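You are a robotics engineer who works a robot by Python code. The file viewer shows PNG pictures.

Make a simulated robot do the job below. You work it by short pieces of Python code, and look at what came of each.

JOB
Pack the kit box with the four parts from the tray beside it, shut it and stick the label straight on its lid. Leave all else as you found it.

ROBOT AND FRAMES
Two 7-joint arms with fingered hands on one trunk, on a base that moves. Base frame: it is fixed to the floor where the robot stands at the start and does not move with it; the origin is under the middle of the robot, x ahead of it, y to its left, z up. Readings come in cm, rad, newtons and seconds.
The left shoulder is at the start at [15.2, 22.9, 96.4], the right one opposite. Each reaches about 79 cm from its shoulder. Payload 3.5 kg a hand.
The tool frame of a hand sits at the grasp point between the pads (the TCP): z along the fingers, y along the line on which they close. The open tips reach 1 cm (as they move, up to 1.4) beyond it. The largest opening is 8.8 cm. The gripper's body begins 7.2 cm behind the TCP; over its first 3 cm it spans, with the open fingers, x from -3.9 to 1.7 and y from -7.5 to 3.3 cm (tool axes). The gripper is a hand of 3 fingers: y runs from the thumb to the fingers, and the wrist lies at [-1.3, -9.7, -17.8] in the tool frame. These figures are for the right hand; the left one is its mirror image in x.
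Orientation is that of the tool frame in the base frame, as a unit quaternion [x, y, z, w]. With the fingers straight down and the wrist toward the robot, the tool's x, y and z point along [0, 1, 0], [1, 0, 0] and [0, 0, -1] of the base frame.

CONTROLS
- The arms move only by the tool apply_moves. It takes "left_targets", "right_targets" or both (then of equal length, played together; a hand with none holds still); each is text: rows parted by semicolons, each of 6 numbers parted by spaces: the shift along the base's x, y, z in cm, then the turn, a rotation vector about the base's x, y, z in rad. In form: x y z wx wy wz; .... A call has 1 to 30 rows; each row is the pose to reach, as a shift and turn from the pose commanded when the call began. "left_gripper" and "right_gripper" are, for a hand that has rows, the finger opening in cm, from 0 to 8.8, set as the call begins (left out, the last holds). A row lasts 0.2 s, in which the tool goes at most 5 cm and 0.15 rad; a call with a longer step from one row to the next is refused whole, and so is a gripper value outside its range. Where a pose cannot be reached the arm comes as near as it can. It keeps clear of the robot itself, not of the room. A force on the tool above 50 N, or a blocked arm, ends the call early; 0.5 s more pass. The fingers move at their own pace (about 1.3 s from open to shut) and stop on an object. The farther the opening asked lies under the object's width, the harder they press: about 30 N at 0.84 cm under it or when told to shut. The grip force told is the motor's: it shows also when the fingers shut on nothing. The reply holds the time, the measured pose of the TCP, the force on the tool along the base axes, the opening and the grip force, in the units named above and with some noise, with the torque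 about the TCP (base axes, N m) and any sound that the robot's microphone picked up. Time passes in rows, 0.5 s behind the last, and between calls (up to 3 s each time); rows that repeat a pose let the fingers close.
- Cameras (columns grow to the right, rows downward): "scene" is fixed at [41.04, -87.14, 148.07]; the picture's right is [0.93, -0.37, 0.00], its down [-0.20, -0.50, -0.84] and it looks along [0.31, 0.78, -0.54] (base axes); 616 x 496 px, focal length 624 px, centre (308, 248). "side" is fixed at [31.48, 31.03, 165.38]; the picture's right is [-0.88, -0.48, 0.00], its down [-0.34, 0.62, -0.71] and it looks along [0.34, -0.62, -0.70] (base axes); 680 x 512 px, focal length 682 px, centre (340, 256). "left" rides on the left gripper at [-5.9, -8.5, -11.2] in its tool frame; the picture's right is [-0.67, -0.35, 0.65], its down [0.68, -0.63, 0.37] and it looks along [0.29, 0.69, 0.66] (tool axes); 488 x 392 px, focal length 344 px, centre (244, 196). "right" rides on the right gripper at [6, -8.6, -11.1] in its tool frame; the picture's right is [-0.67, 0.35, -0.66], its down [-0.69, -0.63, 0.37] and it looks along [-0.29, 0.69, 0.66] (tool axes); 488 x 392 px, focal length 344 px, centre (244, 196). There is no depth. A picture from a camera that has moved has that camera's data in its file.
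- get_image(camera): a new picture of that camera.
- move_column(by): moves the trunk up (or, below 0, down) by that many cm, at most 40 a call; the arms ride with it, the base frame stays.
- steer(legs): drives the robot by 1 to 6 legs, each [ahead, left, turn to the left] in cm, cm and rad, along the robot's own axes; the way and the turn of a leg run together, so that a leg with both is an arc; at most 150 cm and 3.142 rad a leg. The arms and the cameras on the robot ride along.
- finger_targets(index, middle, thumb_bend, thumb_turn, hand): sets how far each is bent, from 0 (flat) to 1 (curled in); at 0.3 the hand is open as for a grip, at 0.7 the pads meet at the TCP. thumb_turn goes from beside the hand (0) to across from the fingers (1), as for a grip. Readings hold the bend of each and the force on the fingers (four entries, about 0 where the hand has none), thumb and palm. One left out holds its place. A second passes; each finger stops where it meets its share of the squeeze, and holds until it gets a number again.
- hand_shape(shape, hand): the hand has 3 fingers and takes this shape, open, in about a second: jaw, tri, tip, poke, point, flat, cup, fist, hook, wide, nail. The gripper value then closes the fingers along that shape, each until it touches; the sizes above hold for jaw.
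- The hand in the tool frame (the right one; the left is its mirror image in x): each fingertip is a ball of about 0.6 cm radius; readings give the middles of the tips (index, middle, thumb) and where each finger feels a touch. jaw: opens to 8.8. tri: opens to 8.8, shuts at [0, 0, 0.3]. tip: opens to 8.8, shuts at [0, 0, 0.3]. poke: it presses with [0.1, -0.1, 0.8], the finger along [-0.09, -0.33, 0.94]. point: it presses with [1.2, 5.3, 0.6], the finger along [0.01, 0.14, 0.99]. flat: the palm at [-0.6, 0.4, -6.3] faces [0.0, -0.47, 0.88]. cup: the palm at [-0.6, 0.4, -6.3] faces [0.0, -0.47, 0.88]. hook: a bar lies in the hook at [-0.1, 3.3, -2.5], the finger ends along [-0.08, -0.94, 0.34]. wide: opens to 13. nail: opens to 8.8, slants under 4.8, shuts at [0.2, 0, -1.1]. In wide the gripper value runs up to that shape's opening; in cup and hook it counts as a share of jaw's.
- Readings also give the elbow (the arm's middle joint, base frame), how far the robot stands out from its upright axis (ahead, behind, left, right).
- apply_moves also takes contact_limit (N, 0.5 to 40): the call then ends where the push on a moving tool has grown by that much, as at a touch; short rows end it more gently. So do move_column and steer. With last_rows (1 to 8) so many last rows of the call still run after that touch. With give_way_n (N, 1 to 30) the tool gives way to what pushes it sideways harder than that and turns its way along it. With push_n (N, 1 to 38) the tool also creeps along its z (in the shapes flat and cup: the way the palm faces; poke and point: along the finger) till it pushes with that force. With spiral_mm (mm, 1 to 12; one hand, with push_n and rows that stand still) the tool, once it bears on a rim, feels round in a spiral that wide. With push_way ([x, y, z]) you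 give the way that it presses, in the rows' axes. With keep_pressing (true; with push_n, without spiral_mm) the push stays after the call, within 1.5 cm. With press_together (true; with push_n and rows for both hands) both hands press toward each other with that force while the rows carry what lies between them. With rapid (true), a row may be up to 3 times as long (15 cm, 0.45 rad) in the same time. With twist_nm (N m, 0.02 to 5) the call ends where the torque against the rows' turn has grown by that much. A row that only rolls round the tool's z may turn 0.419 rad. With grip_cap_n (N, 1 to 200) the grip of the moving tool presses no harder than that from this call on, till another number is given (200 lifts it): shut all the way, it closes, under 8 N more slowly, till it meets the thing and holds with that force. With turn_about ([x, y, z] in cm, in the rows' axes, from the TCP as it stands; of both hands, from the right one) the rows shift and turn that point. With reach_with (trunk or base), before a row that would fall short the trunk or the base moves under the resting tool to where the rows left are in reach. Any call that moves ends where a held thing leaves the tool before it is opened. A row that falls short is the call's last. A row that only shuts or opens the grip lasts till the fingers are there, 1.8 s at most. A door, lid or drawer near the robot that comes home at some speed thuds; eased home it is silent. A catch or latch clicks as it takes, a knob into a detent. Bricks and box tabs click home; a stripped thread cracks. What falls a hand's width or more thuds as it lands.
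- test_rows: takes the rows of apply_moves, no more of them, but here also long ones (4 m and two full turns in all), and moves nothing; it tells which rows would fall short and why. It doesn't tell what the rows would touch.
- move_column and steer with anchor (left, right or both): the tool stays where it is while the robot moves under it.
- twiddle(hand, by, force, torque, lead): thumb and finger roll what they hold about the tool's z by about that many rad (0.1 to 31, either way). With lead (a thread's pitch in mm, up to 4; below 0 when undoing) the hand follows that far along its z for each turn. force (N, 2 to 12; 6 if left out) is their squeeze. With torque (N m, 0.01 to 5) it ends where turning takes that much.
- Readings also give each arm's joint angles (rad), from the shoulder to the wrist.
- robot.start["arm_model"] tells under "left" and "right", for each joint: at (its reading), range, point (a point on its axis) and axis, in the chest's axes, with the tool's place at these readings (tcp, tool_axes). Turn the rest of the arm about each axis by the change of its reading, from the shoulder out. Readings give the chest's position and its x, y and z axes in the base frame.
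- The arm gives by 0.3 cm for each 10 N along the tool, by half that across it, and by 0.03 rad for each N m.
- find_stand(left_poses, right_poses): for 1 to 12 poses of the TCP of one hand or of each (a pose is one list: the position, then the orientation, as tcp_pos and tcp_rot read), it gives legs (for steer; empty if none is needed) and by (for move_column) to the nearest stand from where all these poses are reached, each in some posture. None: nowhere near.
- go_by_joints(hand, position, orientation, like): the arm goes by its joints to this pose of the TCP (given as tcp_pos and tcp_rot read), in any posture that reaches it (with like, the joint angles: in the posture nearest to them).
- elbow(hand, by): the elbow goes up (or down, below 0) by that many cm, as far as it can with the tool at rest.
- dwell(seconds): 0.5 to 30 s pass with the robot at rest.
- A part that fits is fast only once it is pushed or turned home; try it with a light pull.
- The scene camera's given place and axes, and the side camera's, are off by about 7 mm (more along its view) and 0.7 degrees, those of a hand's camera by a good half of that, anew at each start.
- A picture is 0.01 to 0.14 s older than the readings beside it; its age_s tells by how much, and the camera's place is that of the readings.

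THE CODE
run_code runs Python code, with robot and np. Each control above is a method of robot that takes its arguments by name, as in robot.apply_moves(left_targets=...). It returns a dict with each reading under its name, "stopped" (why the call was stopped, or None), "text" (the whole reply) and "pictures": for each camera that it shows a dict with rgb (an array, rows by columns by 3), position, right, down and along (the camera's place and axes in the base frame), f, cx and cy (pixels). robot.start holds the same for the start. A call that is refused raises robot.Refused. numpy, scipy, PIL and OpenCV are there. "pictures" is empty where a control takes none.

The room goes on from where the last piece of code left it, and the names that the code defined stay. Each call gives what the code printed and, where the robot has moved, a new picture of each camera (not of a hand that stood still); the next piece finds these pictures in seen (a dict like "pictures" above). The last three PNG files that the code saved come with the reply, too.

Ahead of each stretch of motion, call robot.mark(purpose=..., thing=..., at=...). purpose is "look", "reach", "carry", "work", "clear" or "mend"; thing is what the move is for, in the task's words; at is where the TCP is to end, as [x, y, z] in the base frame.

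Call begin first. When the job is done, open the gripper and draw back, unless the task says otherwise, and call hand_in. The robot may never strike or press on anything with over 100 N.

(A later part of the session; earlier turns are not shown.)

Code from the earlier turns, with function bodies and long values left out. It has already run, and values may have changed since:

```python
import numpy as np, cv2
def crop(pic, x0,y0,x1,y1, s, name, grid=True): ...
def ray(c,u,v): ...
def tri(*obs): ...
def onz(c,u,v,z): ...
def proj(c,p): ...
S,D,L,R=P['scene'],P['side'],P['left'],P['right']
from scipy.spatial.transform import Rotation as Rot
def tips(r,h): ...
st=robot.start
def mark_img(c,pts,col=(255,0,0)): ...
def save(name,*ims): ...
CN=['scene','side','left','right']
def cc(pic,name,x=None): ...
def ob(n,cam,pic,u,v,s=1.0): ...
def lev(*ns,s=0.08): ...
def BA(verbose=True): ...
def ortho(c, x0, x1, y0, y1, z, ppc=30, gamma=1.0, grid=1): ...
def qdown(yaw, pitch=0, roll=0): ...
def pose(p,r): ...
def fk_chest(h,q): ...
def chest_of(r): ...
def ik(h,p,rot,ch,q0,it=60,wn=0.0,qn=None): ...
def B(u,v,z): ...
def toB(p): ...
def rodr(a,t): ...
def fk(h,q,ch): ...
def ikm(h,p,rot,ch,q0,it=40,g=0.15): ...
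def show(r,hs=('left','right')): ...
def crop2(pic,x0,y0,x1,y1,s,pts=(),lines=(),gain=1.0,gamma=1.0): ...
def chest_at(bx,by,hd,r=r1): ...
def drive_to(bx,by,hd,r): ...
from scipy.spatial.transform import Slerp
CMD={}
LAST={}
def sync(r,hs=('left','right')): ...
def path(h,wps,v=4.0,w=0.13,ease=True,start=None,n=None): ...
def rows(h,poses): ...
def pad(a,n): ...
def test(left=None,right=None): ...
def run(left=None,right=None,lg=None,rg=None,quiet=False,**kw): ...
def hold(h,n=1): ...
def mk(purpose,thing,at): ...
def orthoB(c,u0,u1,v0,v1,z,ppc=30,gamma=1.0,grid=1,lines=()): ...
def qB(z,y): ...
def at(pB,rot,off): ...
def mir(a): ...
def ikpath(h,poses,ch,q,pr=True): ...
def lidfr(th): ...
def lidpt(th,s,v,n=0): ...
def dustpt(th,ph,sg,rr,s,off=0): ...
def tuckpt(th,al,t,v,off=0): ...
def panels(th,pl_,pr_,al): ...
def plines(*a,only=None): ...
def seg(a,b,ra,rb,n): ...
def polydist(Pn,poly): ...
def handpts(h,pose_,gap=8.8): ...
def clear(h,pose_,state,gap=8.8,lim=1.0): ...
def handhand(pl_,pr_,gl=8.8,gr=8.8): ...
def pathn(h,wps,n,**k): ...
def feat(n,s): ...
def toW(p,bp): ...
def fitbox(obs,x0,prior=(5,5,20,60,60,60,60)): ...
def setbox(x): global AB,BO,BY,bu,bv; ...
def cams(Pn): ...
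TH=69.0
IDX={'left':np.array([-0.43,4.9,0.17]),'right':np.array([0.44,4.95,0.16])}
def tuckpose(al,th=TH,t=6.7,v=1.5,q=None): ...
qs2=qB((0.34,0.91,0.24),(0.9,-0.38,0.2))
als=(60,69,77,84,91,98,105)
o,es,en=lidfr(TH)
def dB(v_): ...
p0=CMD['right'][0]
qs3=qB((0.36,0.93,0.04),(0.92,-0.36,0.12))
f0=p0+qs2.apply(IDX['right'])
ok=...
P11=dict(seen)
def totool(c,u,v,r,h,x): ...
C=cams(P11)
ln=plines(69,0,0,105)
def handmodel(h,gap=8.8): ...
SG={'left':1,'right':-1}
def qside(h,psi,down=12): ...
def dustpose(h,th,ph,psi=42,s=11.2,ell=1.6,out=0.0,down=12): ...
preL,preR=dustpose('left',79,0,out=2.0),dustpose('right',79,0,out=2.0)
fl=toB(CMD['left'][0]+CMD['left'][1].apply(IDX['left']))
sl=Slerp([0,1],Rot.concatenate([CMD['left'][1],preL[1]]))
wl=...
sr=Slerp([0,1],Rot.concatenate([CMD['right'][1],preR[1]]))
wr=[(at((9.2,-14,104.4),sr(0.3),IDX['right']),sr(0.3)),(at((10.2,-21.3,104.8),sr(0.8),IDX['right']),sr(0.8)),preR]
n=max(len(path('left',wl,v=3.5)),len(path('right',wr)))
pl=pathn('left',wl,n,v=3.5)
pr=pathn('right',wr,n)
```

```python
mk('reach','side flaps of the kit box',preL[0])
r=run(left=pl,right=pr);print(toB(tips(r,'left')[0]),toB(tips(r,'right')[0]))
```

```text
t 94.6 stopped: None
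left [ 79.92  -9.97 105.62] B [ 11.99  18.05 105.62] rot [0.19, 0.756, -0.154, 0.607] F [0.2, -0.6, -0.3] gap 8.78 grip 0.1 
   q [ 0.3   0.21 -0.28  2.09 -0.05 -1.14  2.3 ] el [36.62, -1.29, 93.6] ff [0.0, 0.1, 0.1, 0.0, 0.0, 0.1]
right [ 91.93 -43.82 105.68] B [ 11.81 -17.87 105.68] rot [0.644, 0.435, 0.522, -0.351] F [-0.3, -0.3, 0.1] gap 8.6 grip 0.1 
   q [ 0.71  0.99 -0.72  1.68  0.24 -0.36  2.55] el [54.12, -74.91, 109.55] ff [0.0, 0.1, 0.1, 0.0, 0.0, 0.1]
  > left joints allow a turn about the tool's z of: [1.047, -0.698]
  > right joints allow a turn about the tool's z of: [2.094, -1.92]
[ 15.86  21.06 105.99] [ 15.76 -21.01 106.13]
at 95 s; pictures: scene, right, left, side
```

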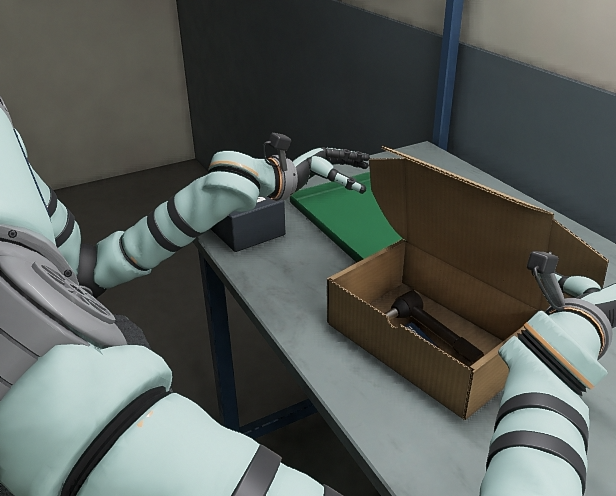

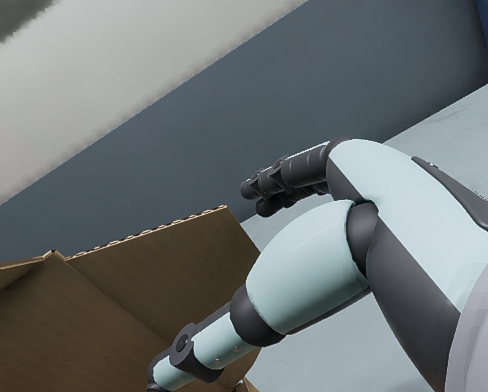

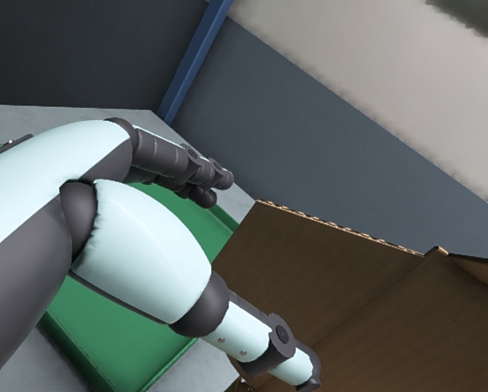

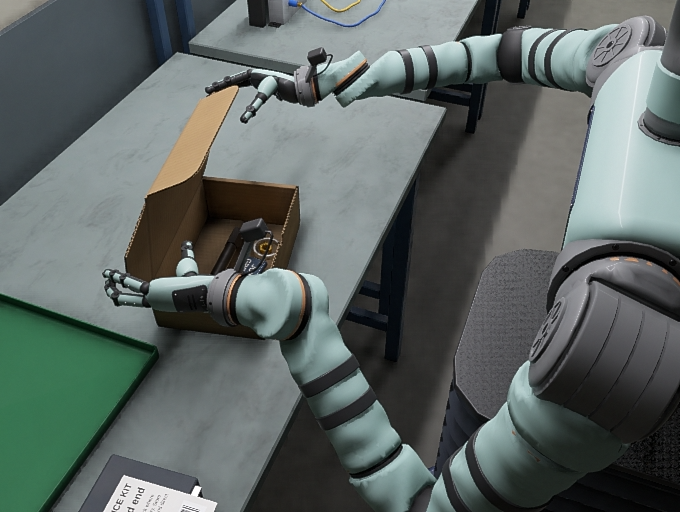

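```python
r12=LAST['r'];P12=dict(seen);C=cams(P12)
ln=plines(79,0,0,75)
save('a.png',crop2(C['scene'],310,130,616,440,3.5,gamma=0.7,lines=ln))
save('b.png',crop2(C['side'],100,60,320,350,4,gamma=0.7,lines=ln))
save('c.png',crop2(C['left'],200,150,488,392,3,gamma=0.7,lines=plines(79,0,0,75,only=('dustL',))),crop2(C['right'],0,150,288,392,3,gamma=0.7,lines=plines(79,0,0,75,only=('dustR',))))
```

```text
at 95 s; pictures: a.png, b.png, c.png
```

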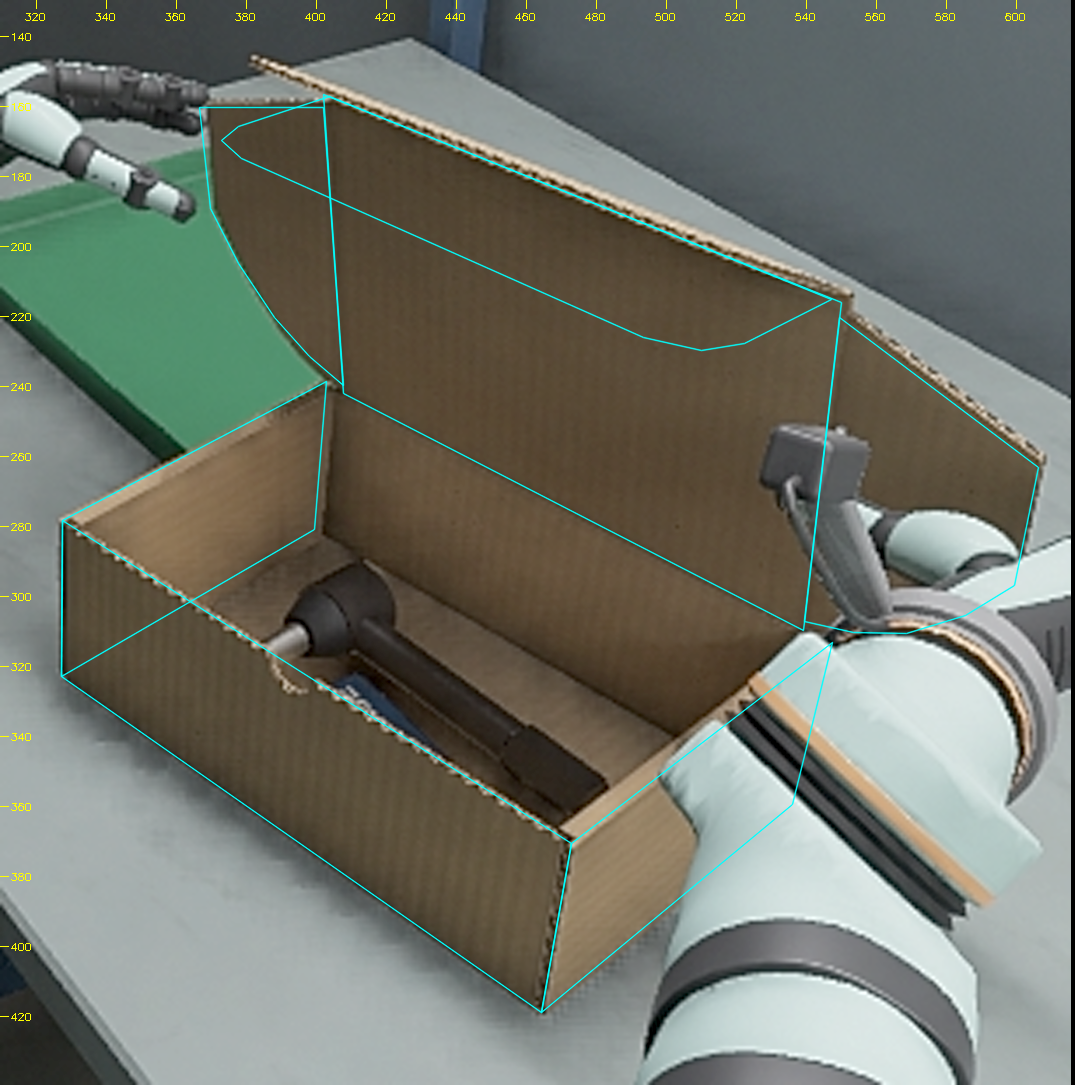

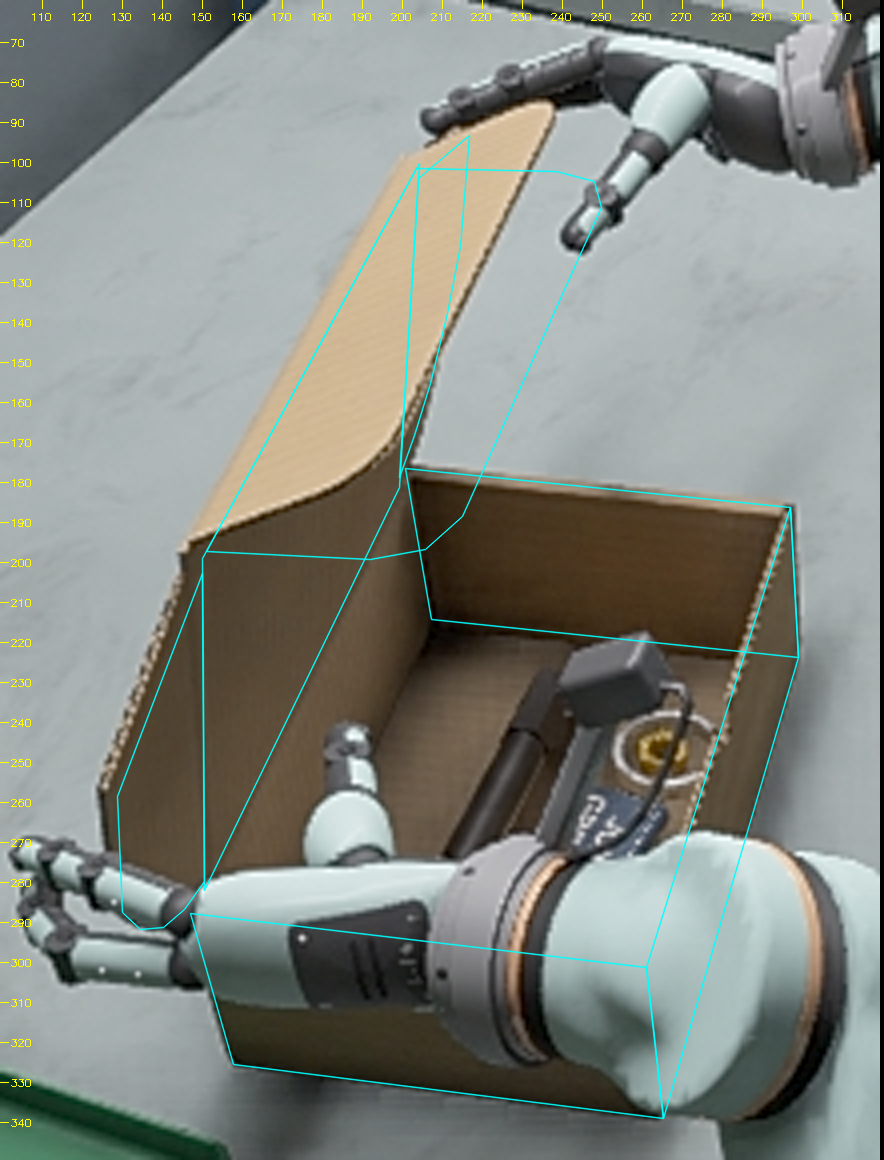

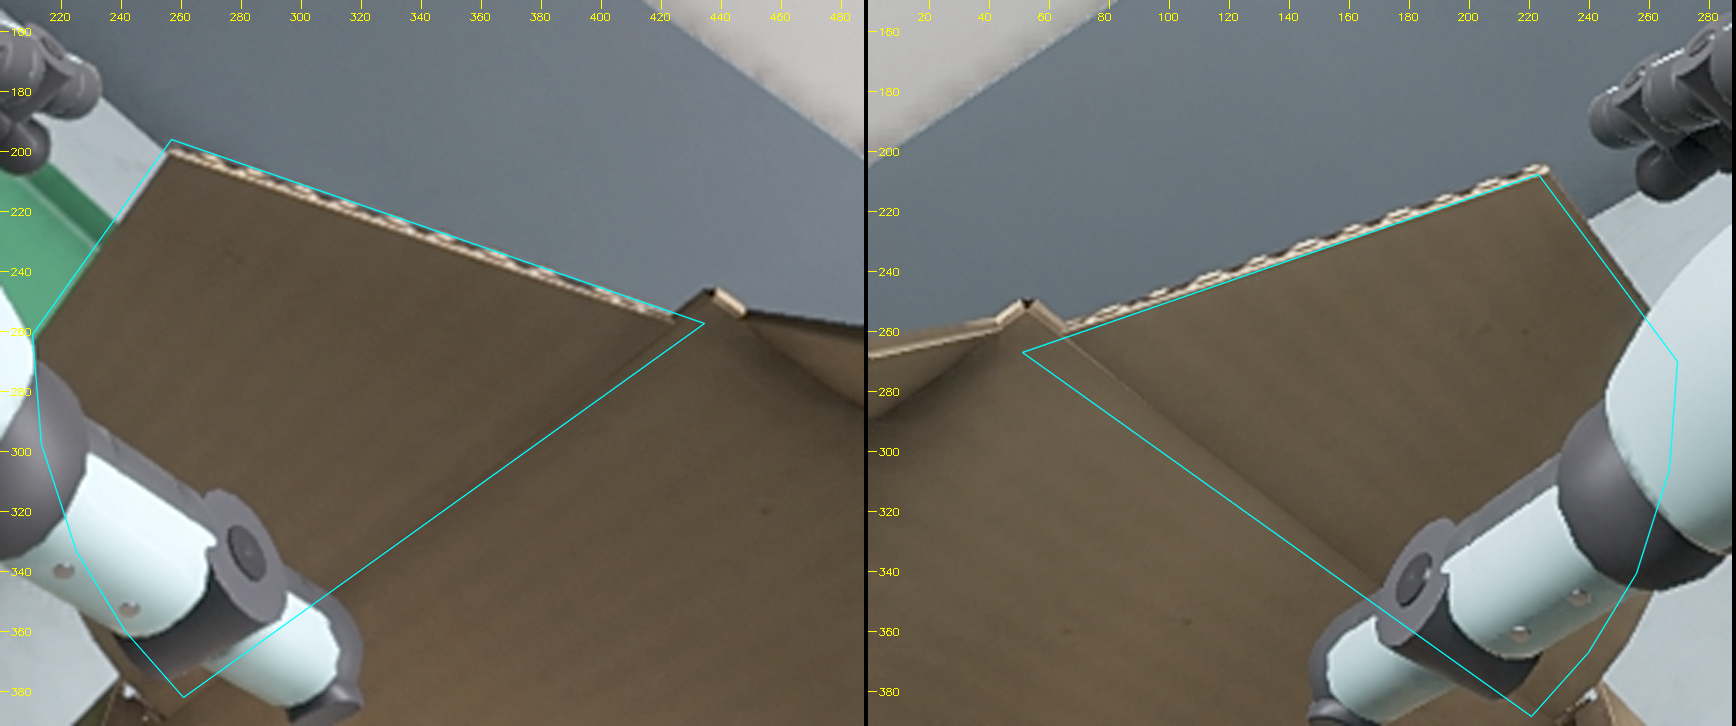

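```python
s_,d_,l_,r_=C['scene'],C['side'],C['left'],C['right']
obs=[(s_,'FLt',327.3,278.5),(s_,'FRt',472.5,370),(s_,'FRb',465,419),(s_,'FLb',327.5,323.5),(s_,'BLt',403.5,238.5),(s_,'lidR',553,214),(s_,'flapR',608.3,261),(s_,'flapL',368.5,158.5),(s_,'flap2L',370.5,189),
(d_,'FRt',298,186),(d_,'BRt',201.5,175.5),(d_,'FRb',299.5,223),(d_,'FLb',265.5,339),(d_,'BLb',157.5,325.3),(d_,'lidL',145,197),(d_,'flapL',124.5,257),(d_,'tuckedge',225,112),(d_,'tuckedge',204,156),
(l_,'flapL',256,199.5),(l_,'lidL',437,246),(r_,'flapR',226,205.5),(r_,'lidR',53,249.5)]
xb=fitbox(obs,[74.76,-31.0,19.8,81,0,0,45],prior=(5,5,20,60,3,3,60));setbox(xb)
for n in ('lidL','lidR','flapL','flapR'):
    o=[(c,u+.5,v+.5) for c,m,u,v in obs if m==n];p,e=tri(*o);print(n,toB(p),feat(n,xb[3:]),e)
TH=xb[3]
def sweep(h):
    o=[dustpose(h,TH,0,42,out=0.9),dustpose(h,TH,2,42,out=0.0)]
    for ph,psi,out in [(9,42,-0.3),(18,42,-0.35),(28,42,-0.3),(39,42,-0.2),(51,41,-0.1)]: o.append(dustpose(h,TH,ph,psi,out=out))
    return o
pl,pr=sweep('left'),sweep('right');test(left=pl,right=pr)
```

```text
fit x,y,yaw,theta,phiL,phiR,alpha [ 74.8  -31.08  19.58  80.89   2.37   1.98 168.  ] rms 2.46 max 10.5
lidL [ 14.09  11.5  110.06] [ 13.78  11.65 110.4 ] [0.2, 0.2]
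lidR [ 14.87 -11.25 109.86] [ 13.78 -11.65 110.4 ] [0.13, 0.13]
flapL [ 14.27  19.19 106.97] [ 14.    19.09 107.04] [0.18, 0.18, 0.31]
flapR [ 14.26 -19.08 107.04] [ 14.05 -19.1  107.05] [0.14, 0.14]
test: every row is in reach
left fingertips at the last pose, as now bent (base frame): [[79.2, -12.4, 105.2], [79.2, -12.3, 103.8], [74.2, -20.9, 104.7]]
right fingertips at the last pose, as now bent (base frame): [[89.9, -42.6, 105.3], [89.8, -42.8, 103.9], [80.5, -39.2, 104.8]]
at 95 s; pictures: scene, side
```

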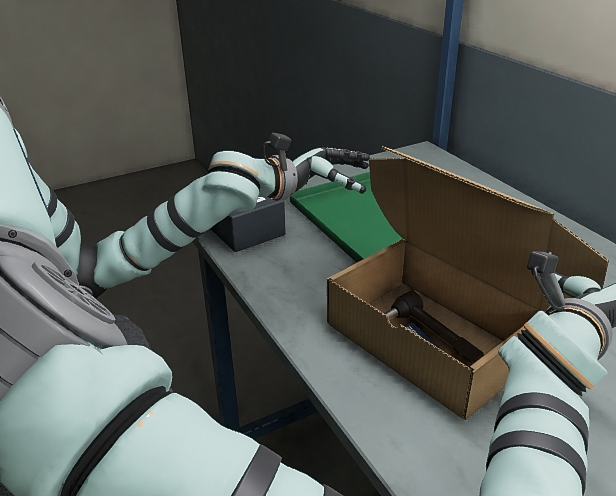

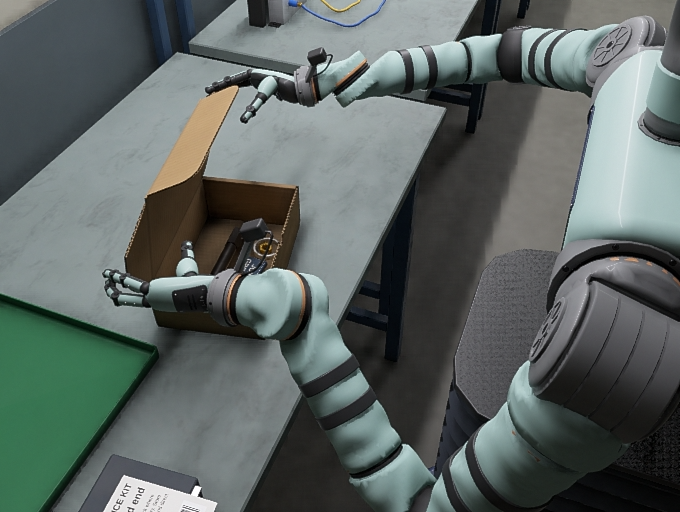

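```python
TH=81.7
pl,pr=sweep('left'),sweep('right')
mk('work','side flaps of the kit box',dustpose('left',TH,95,32)[0])
r=run(left=pl,right=pr);print(toB(tips(r,'left')[0]),toB(tips(r,'right')[0]))
```

```text
t 96.4 stopped: None
left [ 76.54 -16.15 104.73] B [  6.64  13.48 104.73] rot [0.195, 0.753, -0.158, 0.608] F [-0.2, 1.5, 0.5] gap 8.71 grip 0.0 
   q [ 0.27  0.2  -0.5   2.15 -0.21 -1.26  2.49] el [35.38, -2.42, 93.07] ff [2.0, 0.1, 0.1, 0.1, 0.0, 0.0]
right [ 85.36 -41.2  104.81] B [  6.55 -13.08 104.81] rot [0.644, 0.437, 0.52, -0.353] F [0.5, -1.9, 0.8] gap 8.6 grip 0.0 
   q [ 0.53  0.95 -0.61  1.93  0.19 -0.55  2.59] el [50.53, -75.55, 106.48] ff [1.5, 0.0, 0.0, 0.0, 0.1, 0.0]
  > left_touch: [[-0.57, 3.48, -1.41], -, -]
  > right_touch: [[0.64, 3.52, -1.83], -, -]
  > left joints allow a turn about the tool's z of: [5.061, -0.524]
  > right joints allow a turn about the tool's z of: [2.269, -5.934]
[ 10.32  16.21 105.29] [ 10.32 -15.77 105.3 ]
at 96 s; pictures: scene, right, left, side
```

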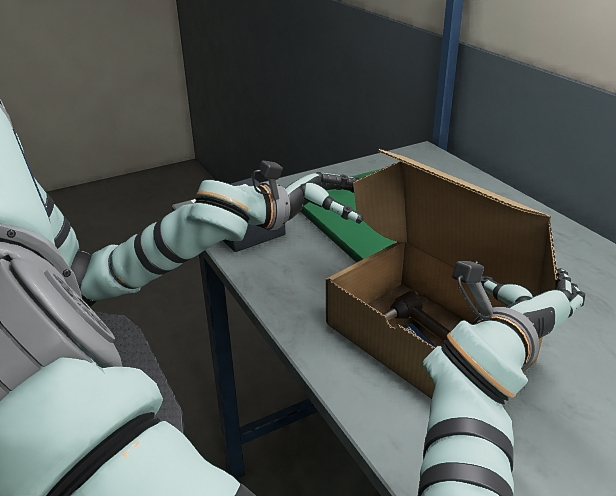

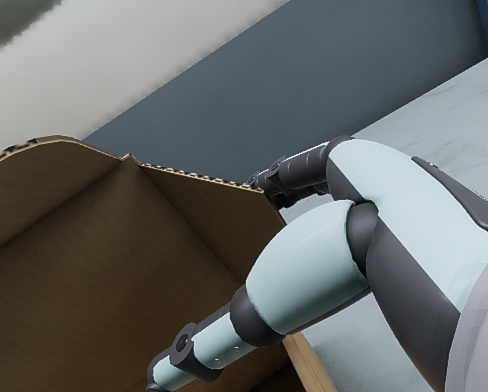

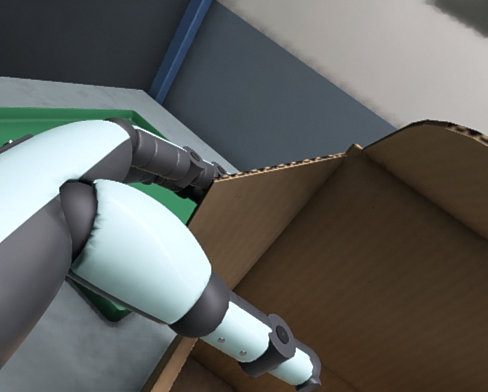

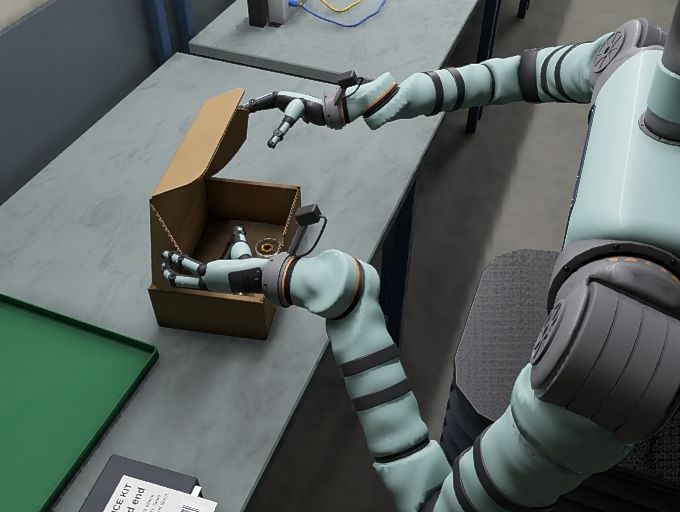

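```python
seq=[(80.5,61,40),(79,71,38),(77,81,35),(74,90,33),(70.5,96,31),(67,99,29),(64,99,28)]
pl=[dustpose('left',*a) for a in seq];pr=[dustpose('right',*a) for a in seq]
test(left=pl,right=pr)
r=run(left=pl,right=pr);print(toB(tips(r,'left')[0]),toB(tips(r,'right')[0]))
```

```text
test: every row is in reach
left fingertips at the last pose, as now bent (base frame): [[76.4, -18.7, 102.3], [76.5, -18.1, 100.8], [69.7, -25.5, 101.8]]
right fingertips at the last pose, as now bent (base frame): [[83.8, -39.6, 102.3], [84.1, -39.9, 101.0], [74.2, -38.5, 101.9]]
t 98.5 stopped: None
left [ 73.01 -21.64 101.74] B [  1.47   9.49 101.74] rot [0.279, 0.727, -0.226, 0.586] F [-0.7, 1.0, 0.2] gap 8.71 grip 0.1 
   q [ 0.2   0.29 -0.63  2.18 -0.2  -1.09  2.47] el [33.44, -0.22, 92.94] ff [1.4, 0.0, 0.0, 0.1, 0.0, 0.1]
right [ 79.05 -39.32 101.95] B [  1.24  -9.19 101.95] rot [0.59, 0.506, 0.476, -0.411] F [1.4, -1.2, -0.3] gap 8.51 grip 0.1 
   q [ 0.45  1.02 -0.68  1.99  0.14 -0.28  2.47] el [48.34, -77.22, 106.87] ff [1.3, 0.0, 0.0, 0.1, 0.0, 0.0]
  > left_touch: [[-0.64, 4.61, 0.73], -, -]
  > right_touch: [[0.58, 4.84, 0.55], -, -]
  > left joints allow a turn about the tool's z of: [4.887, -0.698]
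  > right joints allow a turn about the tool's z of: [2.269, -6.283]
[  5.86  11.41 102.14] [  5.75 -11.28 102.37]
at 99 s; pictures: scene, right, left, side
```

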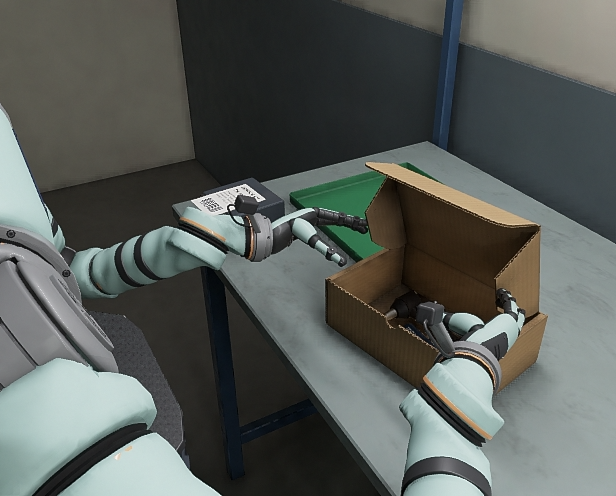

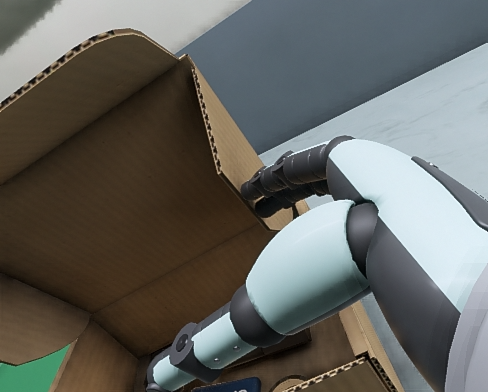

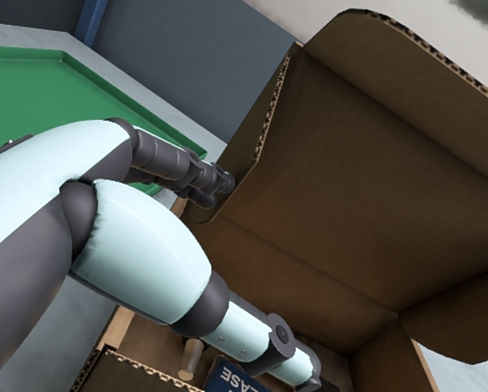

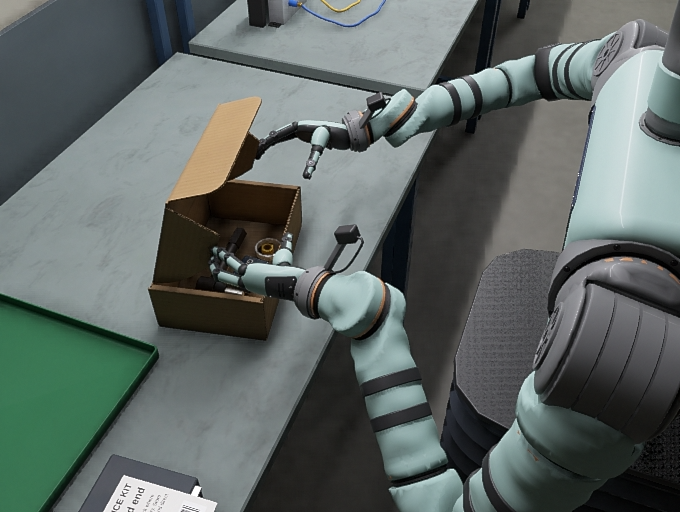

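```python
r13=LAST['r'];P13=dict(seen);C=cams(P13)
ln=plines(71,100,100,45)
save('a.png',crop2(C['scene'],310,130,580,440,3.5,gamma=0.7,lines=ln))
save('b.png',crop2(C['side'],130,80,330,350,4,gamma=0.7,lines=ln))
save('c.png',crop2(C['left'],160,0,488,392,2.6,gamma=0.6),crop2(C['right'],0,0,328,392,2.6,gamma=0.6))
```

```text
at 99 s; pictures: a.png, b.png, c.png
```

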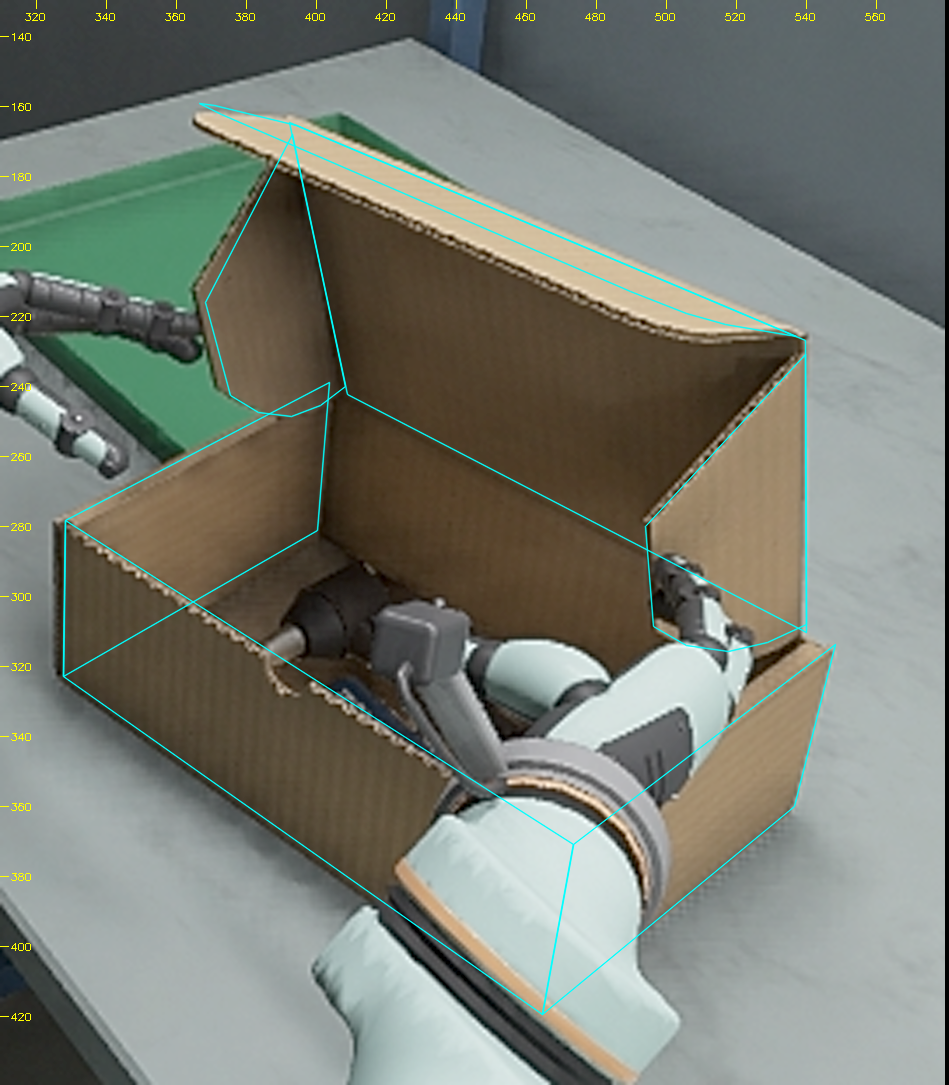

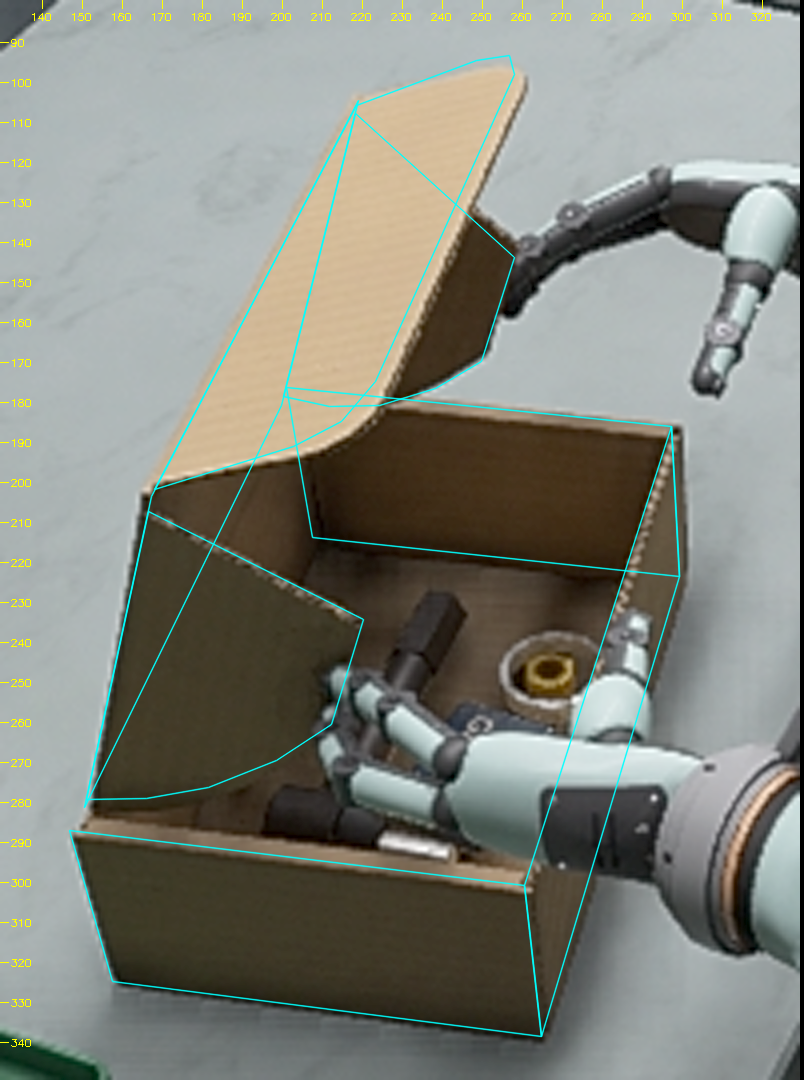

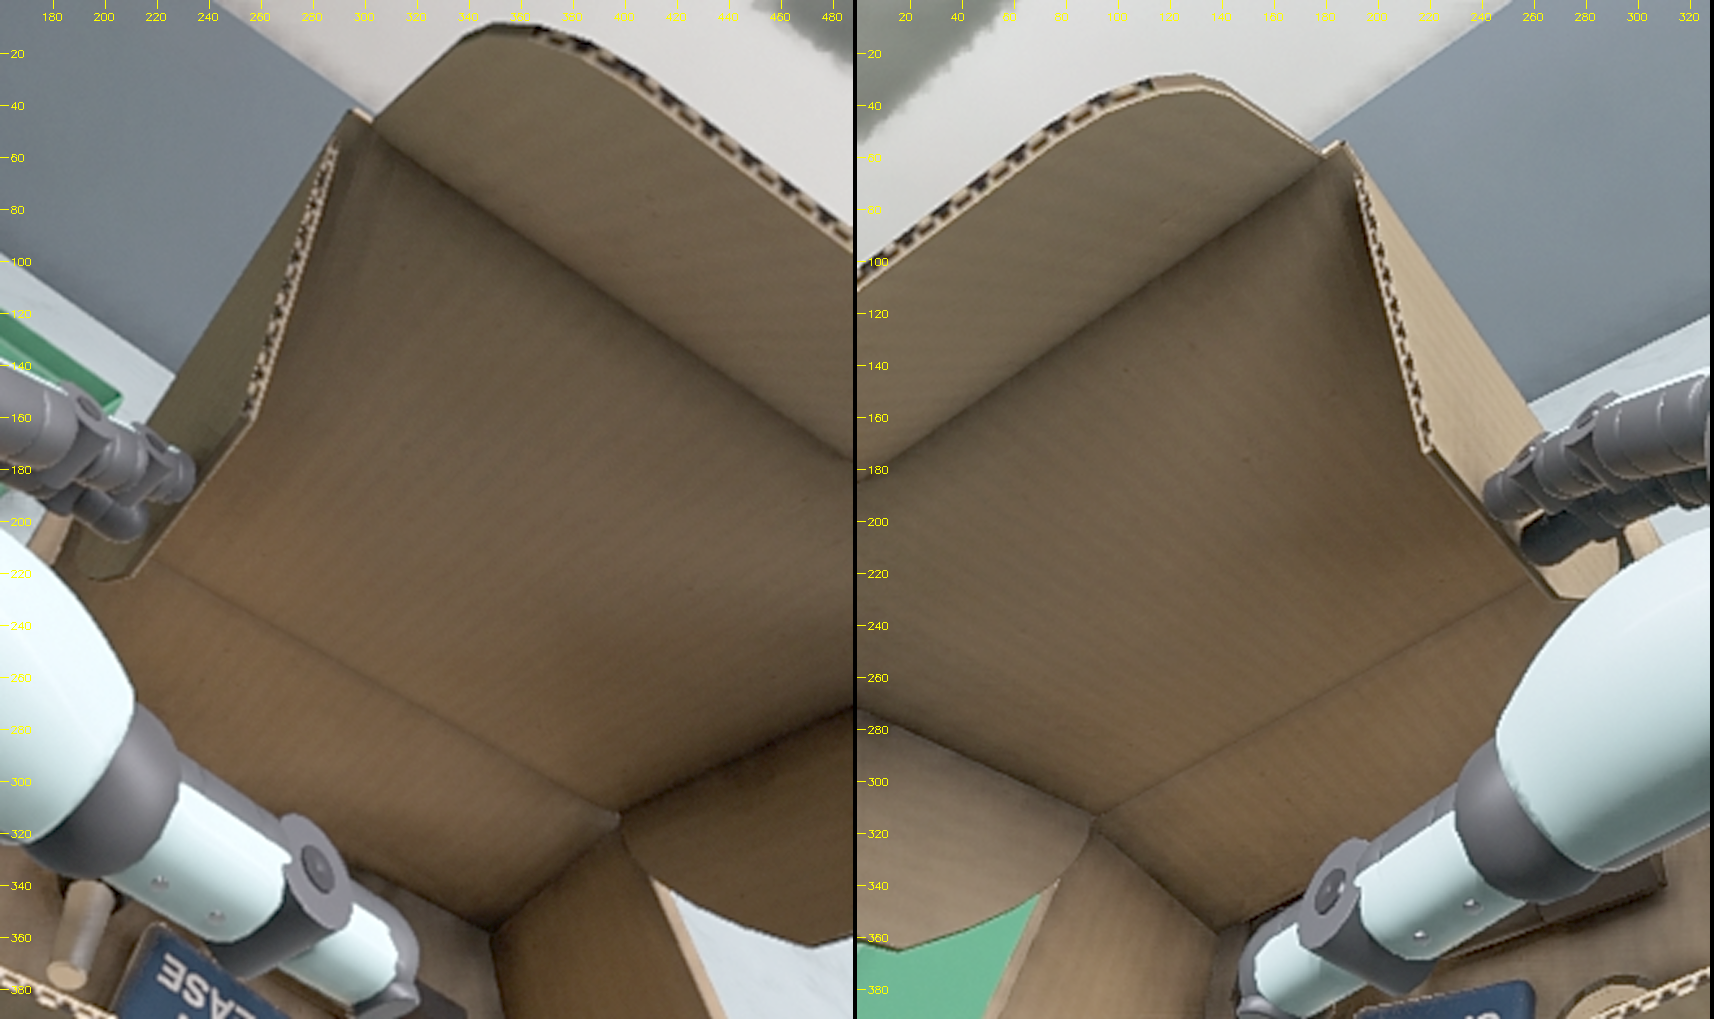

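```python
s_,d_,l_,r_=C['scene'],C['side'],C['left'],C['right']
obs=[(s_,'FLt',325.7,278.3),(s_,'FLb',326.3,323),(s_,'BRt',547.5,315),(s_,'lidR',540,226),(s_,'lidL',392,164),(s_,'flapR',494.3,279),(s_,'flapL',365.5,212),(s_,'flap2L',372,240),(s_,'flap2R',497,309),(s_,'tuckedge',440,199),
(d_,'FRt',299.3,186.3),(d_,'FRb',301,224),(d_,'FLb',266.5,338.5),(d_,'BLb',158.5,325),(d_,'FLt',262.5,301.5),(d_,'lidL',165.5,203),(d_,'flapL',220,235.5),(d_,'flap2R',251,168),(d_,'tuckedge',245,136),
(l_,'flapL',257,160),(l_,'flap2L',211,222),(r_,'flapR',219,173),(r_,'flap2R',268,230)]
xb=fitbox(obs,[74.7,-31.0,19.7,71,100,100,49],prior=(5,5,20,20,20,20,10));setbox(xb)
for h in('left','right'):
    f=toB(tips(r13,h)[0]);o,es,en=lidfr(xb[3]);print(h,f,'s,n',(f-o)@es,(f-o)@en)
def facepose(h,th,ph,rr,s,psi,down=12,out=0):
    q=qside(h,psi,down);return (at(dustpt(th,ph,SG[h],rr,s,0.75)+[0,SG[h]*out,0],q,IDX[h]),q)
seq=[(73,92,6.9,10.7,27),(77,78,6.5,11,25),(80,63,5.8,11.5,22),(81.5,50,4.4,12.2,19),(81.5,47,2.9,12.7,16),(81,60,2.8,12.8,16),(80,76,2.8,12.8,16),(78,90,2.8,12.8,16),(75,97,2.8,12.8,16),(71,98,2.8,12.8,16),(66,98,2.8,12.8,16),(62,98,2.8,12.8,16)]
pl=[facepose('left',*a) for a in seq];pr=[facepose('right',*a) for a in seq]
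for a,x in zip(seq,pl): print(a[:3],toB(x[0]+x[1].apply(IDX['left'])),clear('left',x,(a[0],a[1],a[1],49),lim=1.5))
test(left=pl,right=pr)
```

```text
fit x,y,yaw,theta,phiL,phiR,alpha [ 74.54 -31.09  19.42  71.74  98.03  98.24  51.56] rms 1.06 max 4.5
left [  6.08  11.35 102.14] s,n 10.31160309537866 7.357537919174823
right [  6.03 -11.34 102.37] s,n 10.550745718029978 7.330953724923426
(73, 92, 6.9) [  6.55  12.16 102.86] {'fing/dustL': -0.0}
(77, 78, 6.5) [  7.78  13.74 103.97] {'fing/dustL': 0.0}
(80, 63, 5.8) [  9.55  14.95 105.14] {'fing/dustL': 0.0}
(81.5, 50, 4.4) [ 11.64  15.05 106.29] {'fing/dustL': 0.0}
(81.5, 47, 2.9) [ 12.83  14.18 106.97] {'fing/dustL': 0.0}
(81, 60, 2.8) [ 12.27  13.7  106.97] {'fing/dustL': 0.0}
(80, 76, 2.8) [ 11.58  13.06 106.82] {'fing/dustL': -0.0}
(78, 90, 2.8) [ 10.9   12.4  106.59] {'fing/dustL': -0.0}
(75, 97, 2.8) [ 10.21  12.05 106.27] {'fing/dustL': -0.0}
(71, 98, 2.8) [  9.41  12.   105.82] {'fing/dustL': -0.0}
(66, 98, 2.8) [  8.47  12.   105.17] {'fing/dustL': -0.0}
(62, 98, 2.8) [  7.75  12.   104.6 ] {'fing/dustL': -0.0}
test: every row is in reach
left fingertips at the last pose, as now bent (base frame): [[77.8, -17.3, 104.7], [77.7, -17.1, 103.2], [69.5, -22.8, 104.2]]
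right fingertips at the last pose, as now bent (base frame): [[85.0, -39.6, 104.8], [85.6, -39.8, 103.4], [75.6, -40.5, 104.3]]
at 99 s; pictures: scene, side
```

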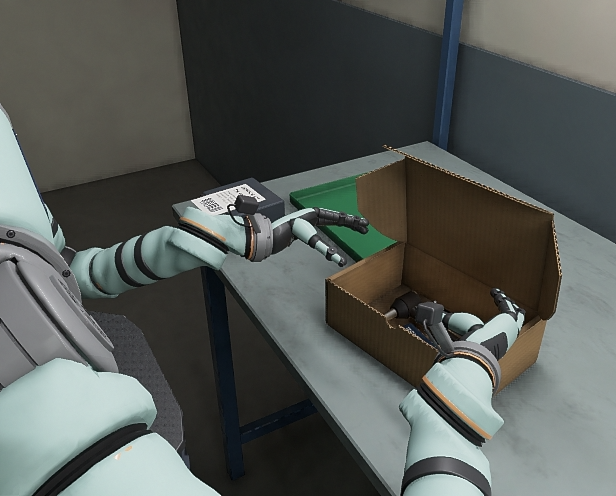

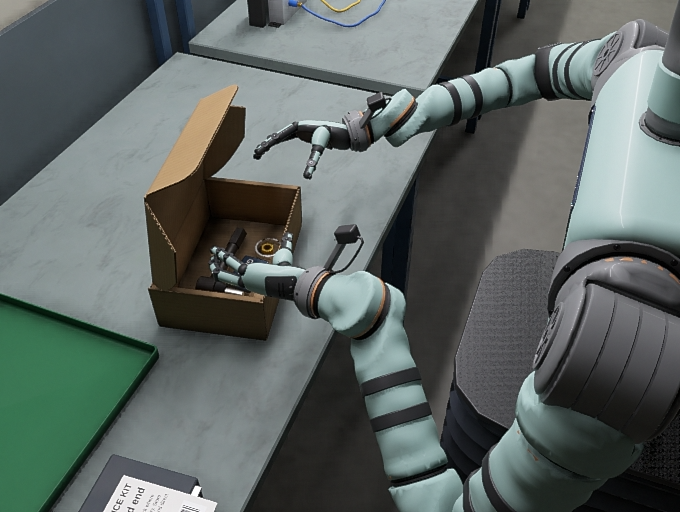

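```python
P14={k:robot.get_image(camera=k)['pictures'][k] for k in CN};C=cams(P14)
ln=plines(82,48,48,48)
save('a.png',crop2(C['scene'],310,130,580,440,3.5,gamma=0.7,lines=ln))
save('b.png',crop2(C['side'],130,70,330,350,4,gamma=0.7,lines=ln))
ln=plines(82,48,48,48,only=('dustL','dustR'))
save('c.png',crop2(C['left'],100,0,488,392,2.2,gamma=0.6,lines=ln),crop2(C['right'],0,0,388,392,2.2,gamma=0.6,lines=ln))
```

```text
at 99 s; pictures: a.png, b.png, c.png
```

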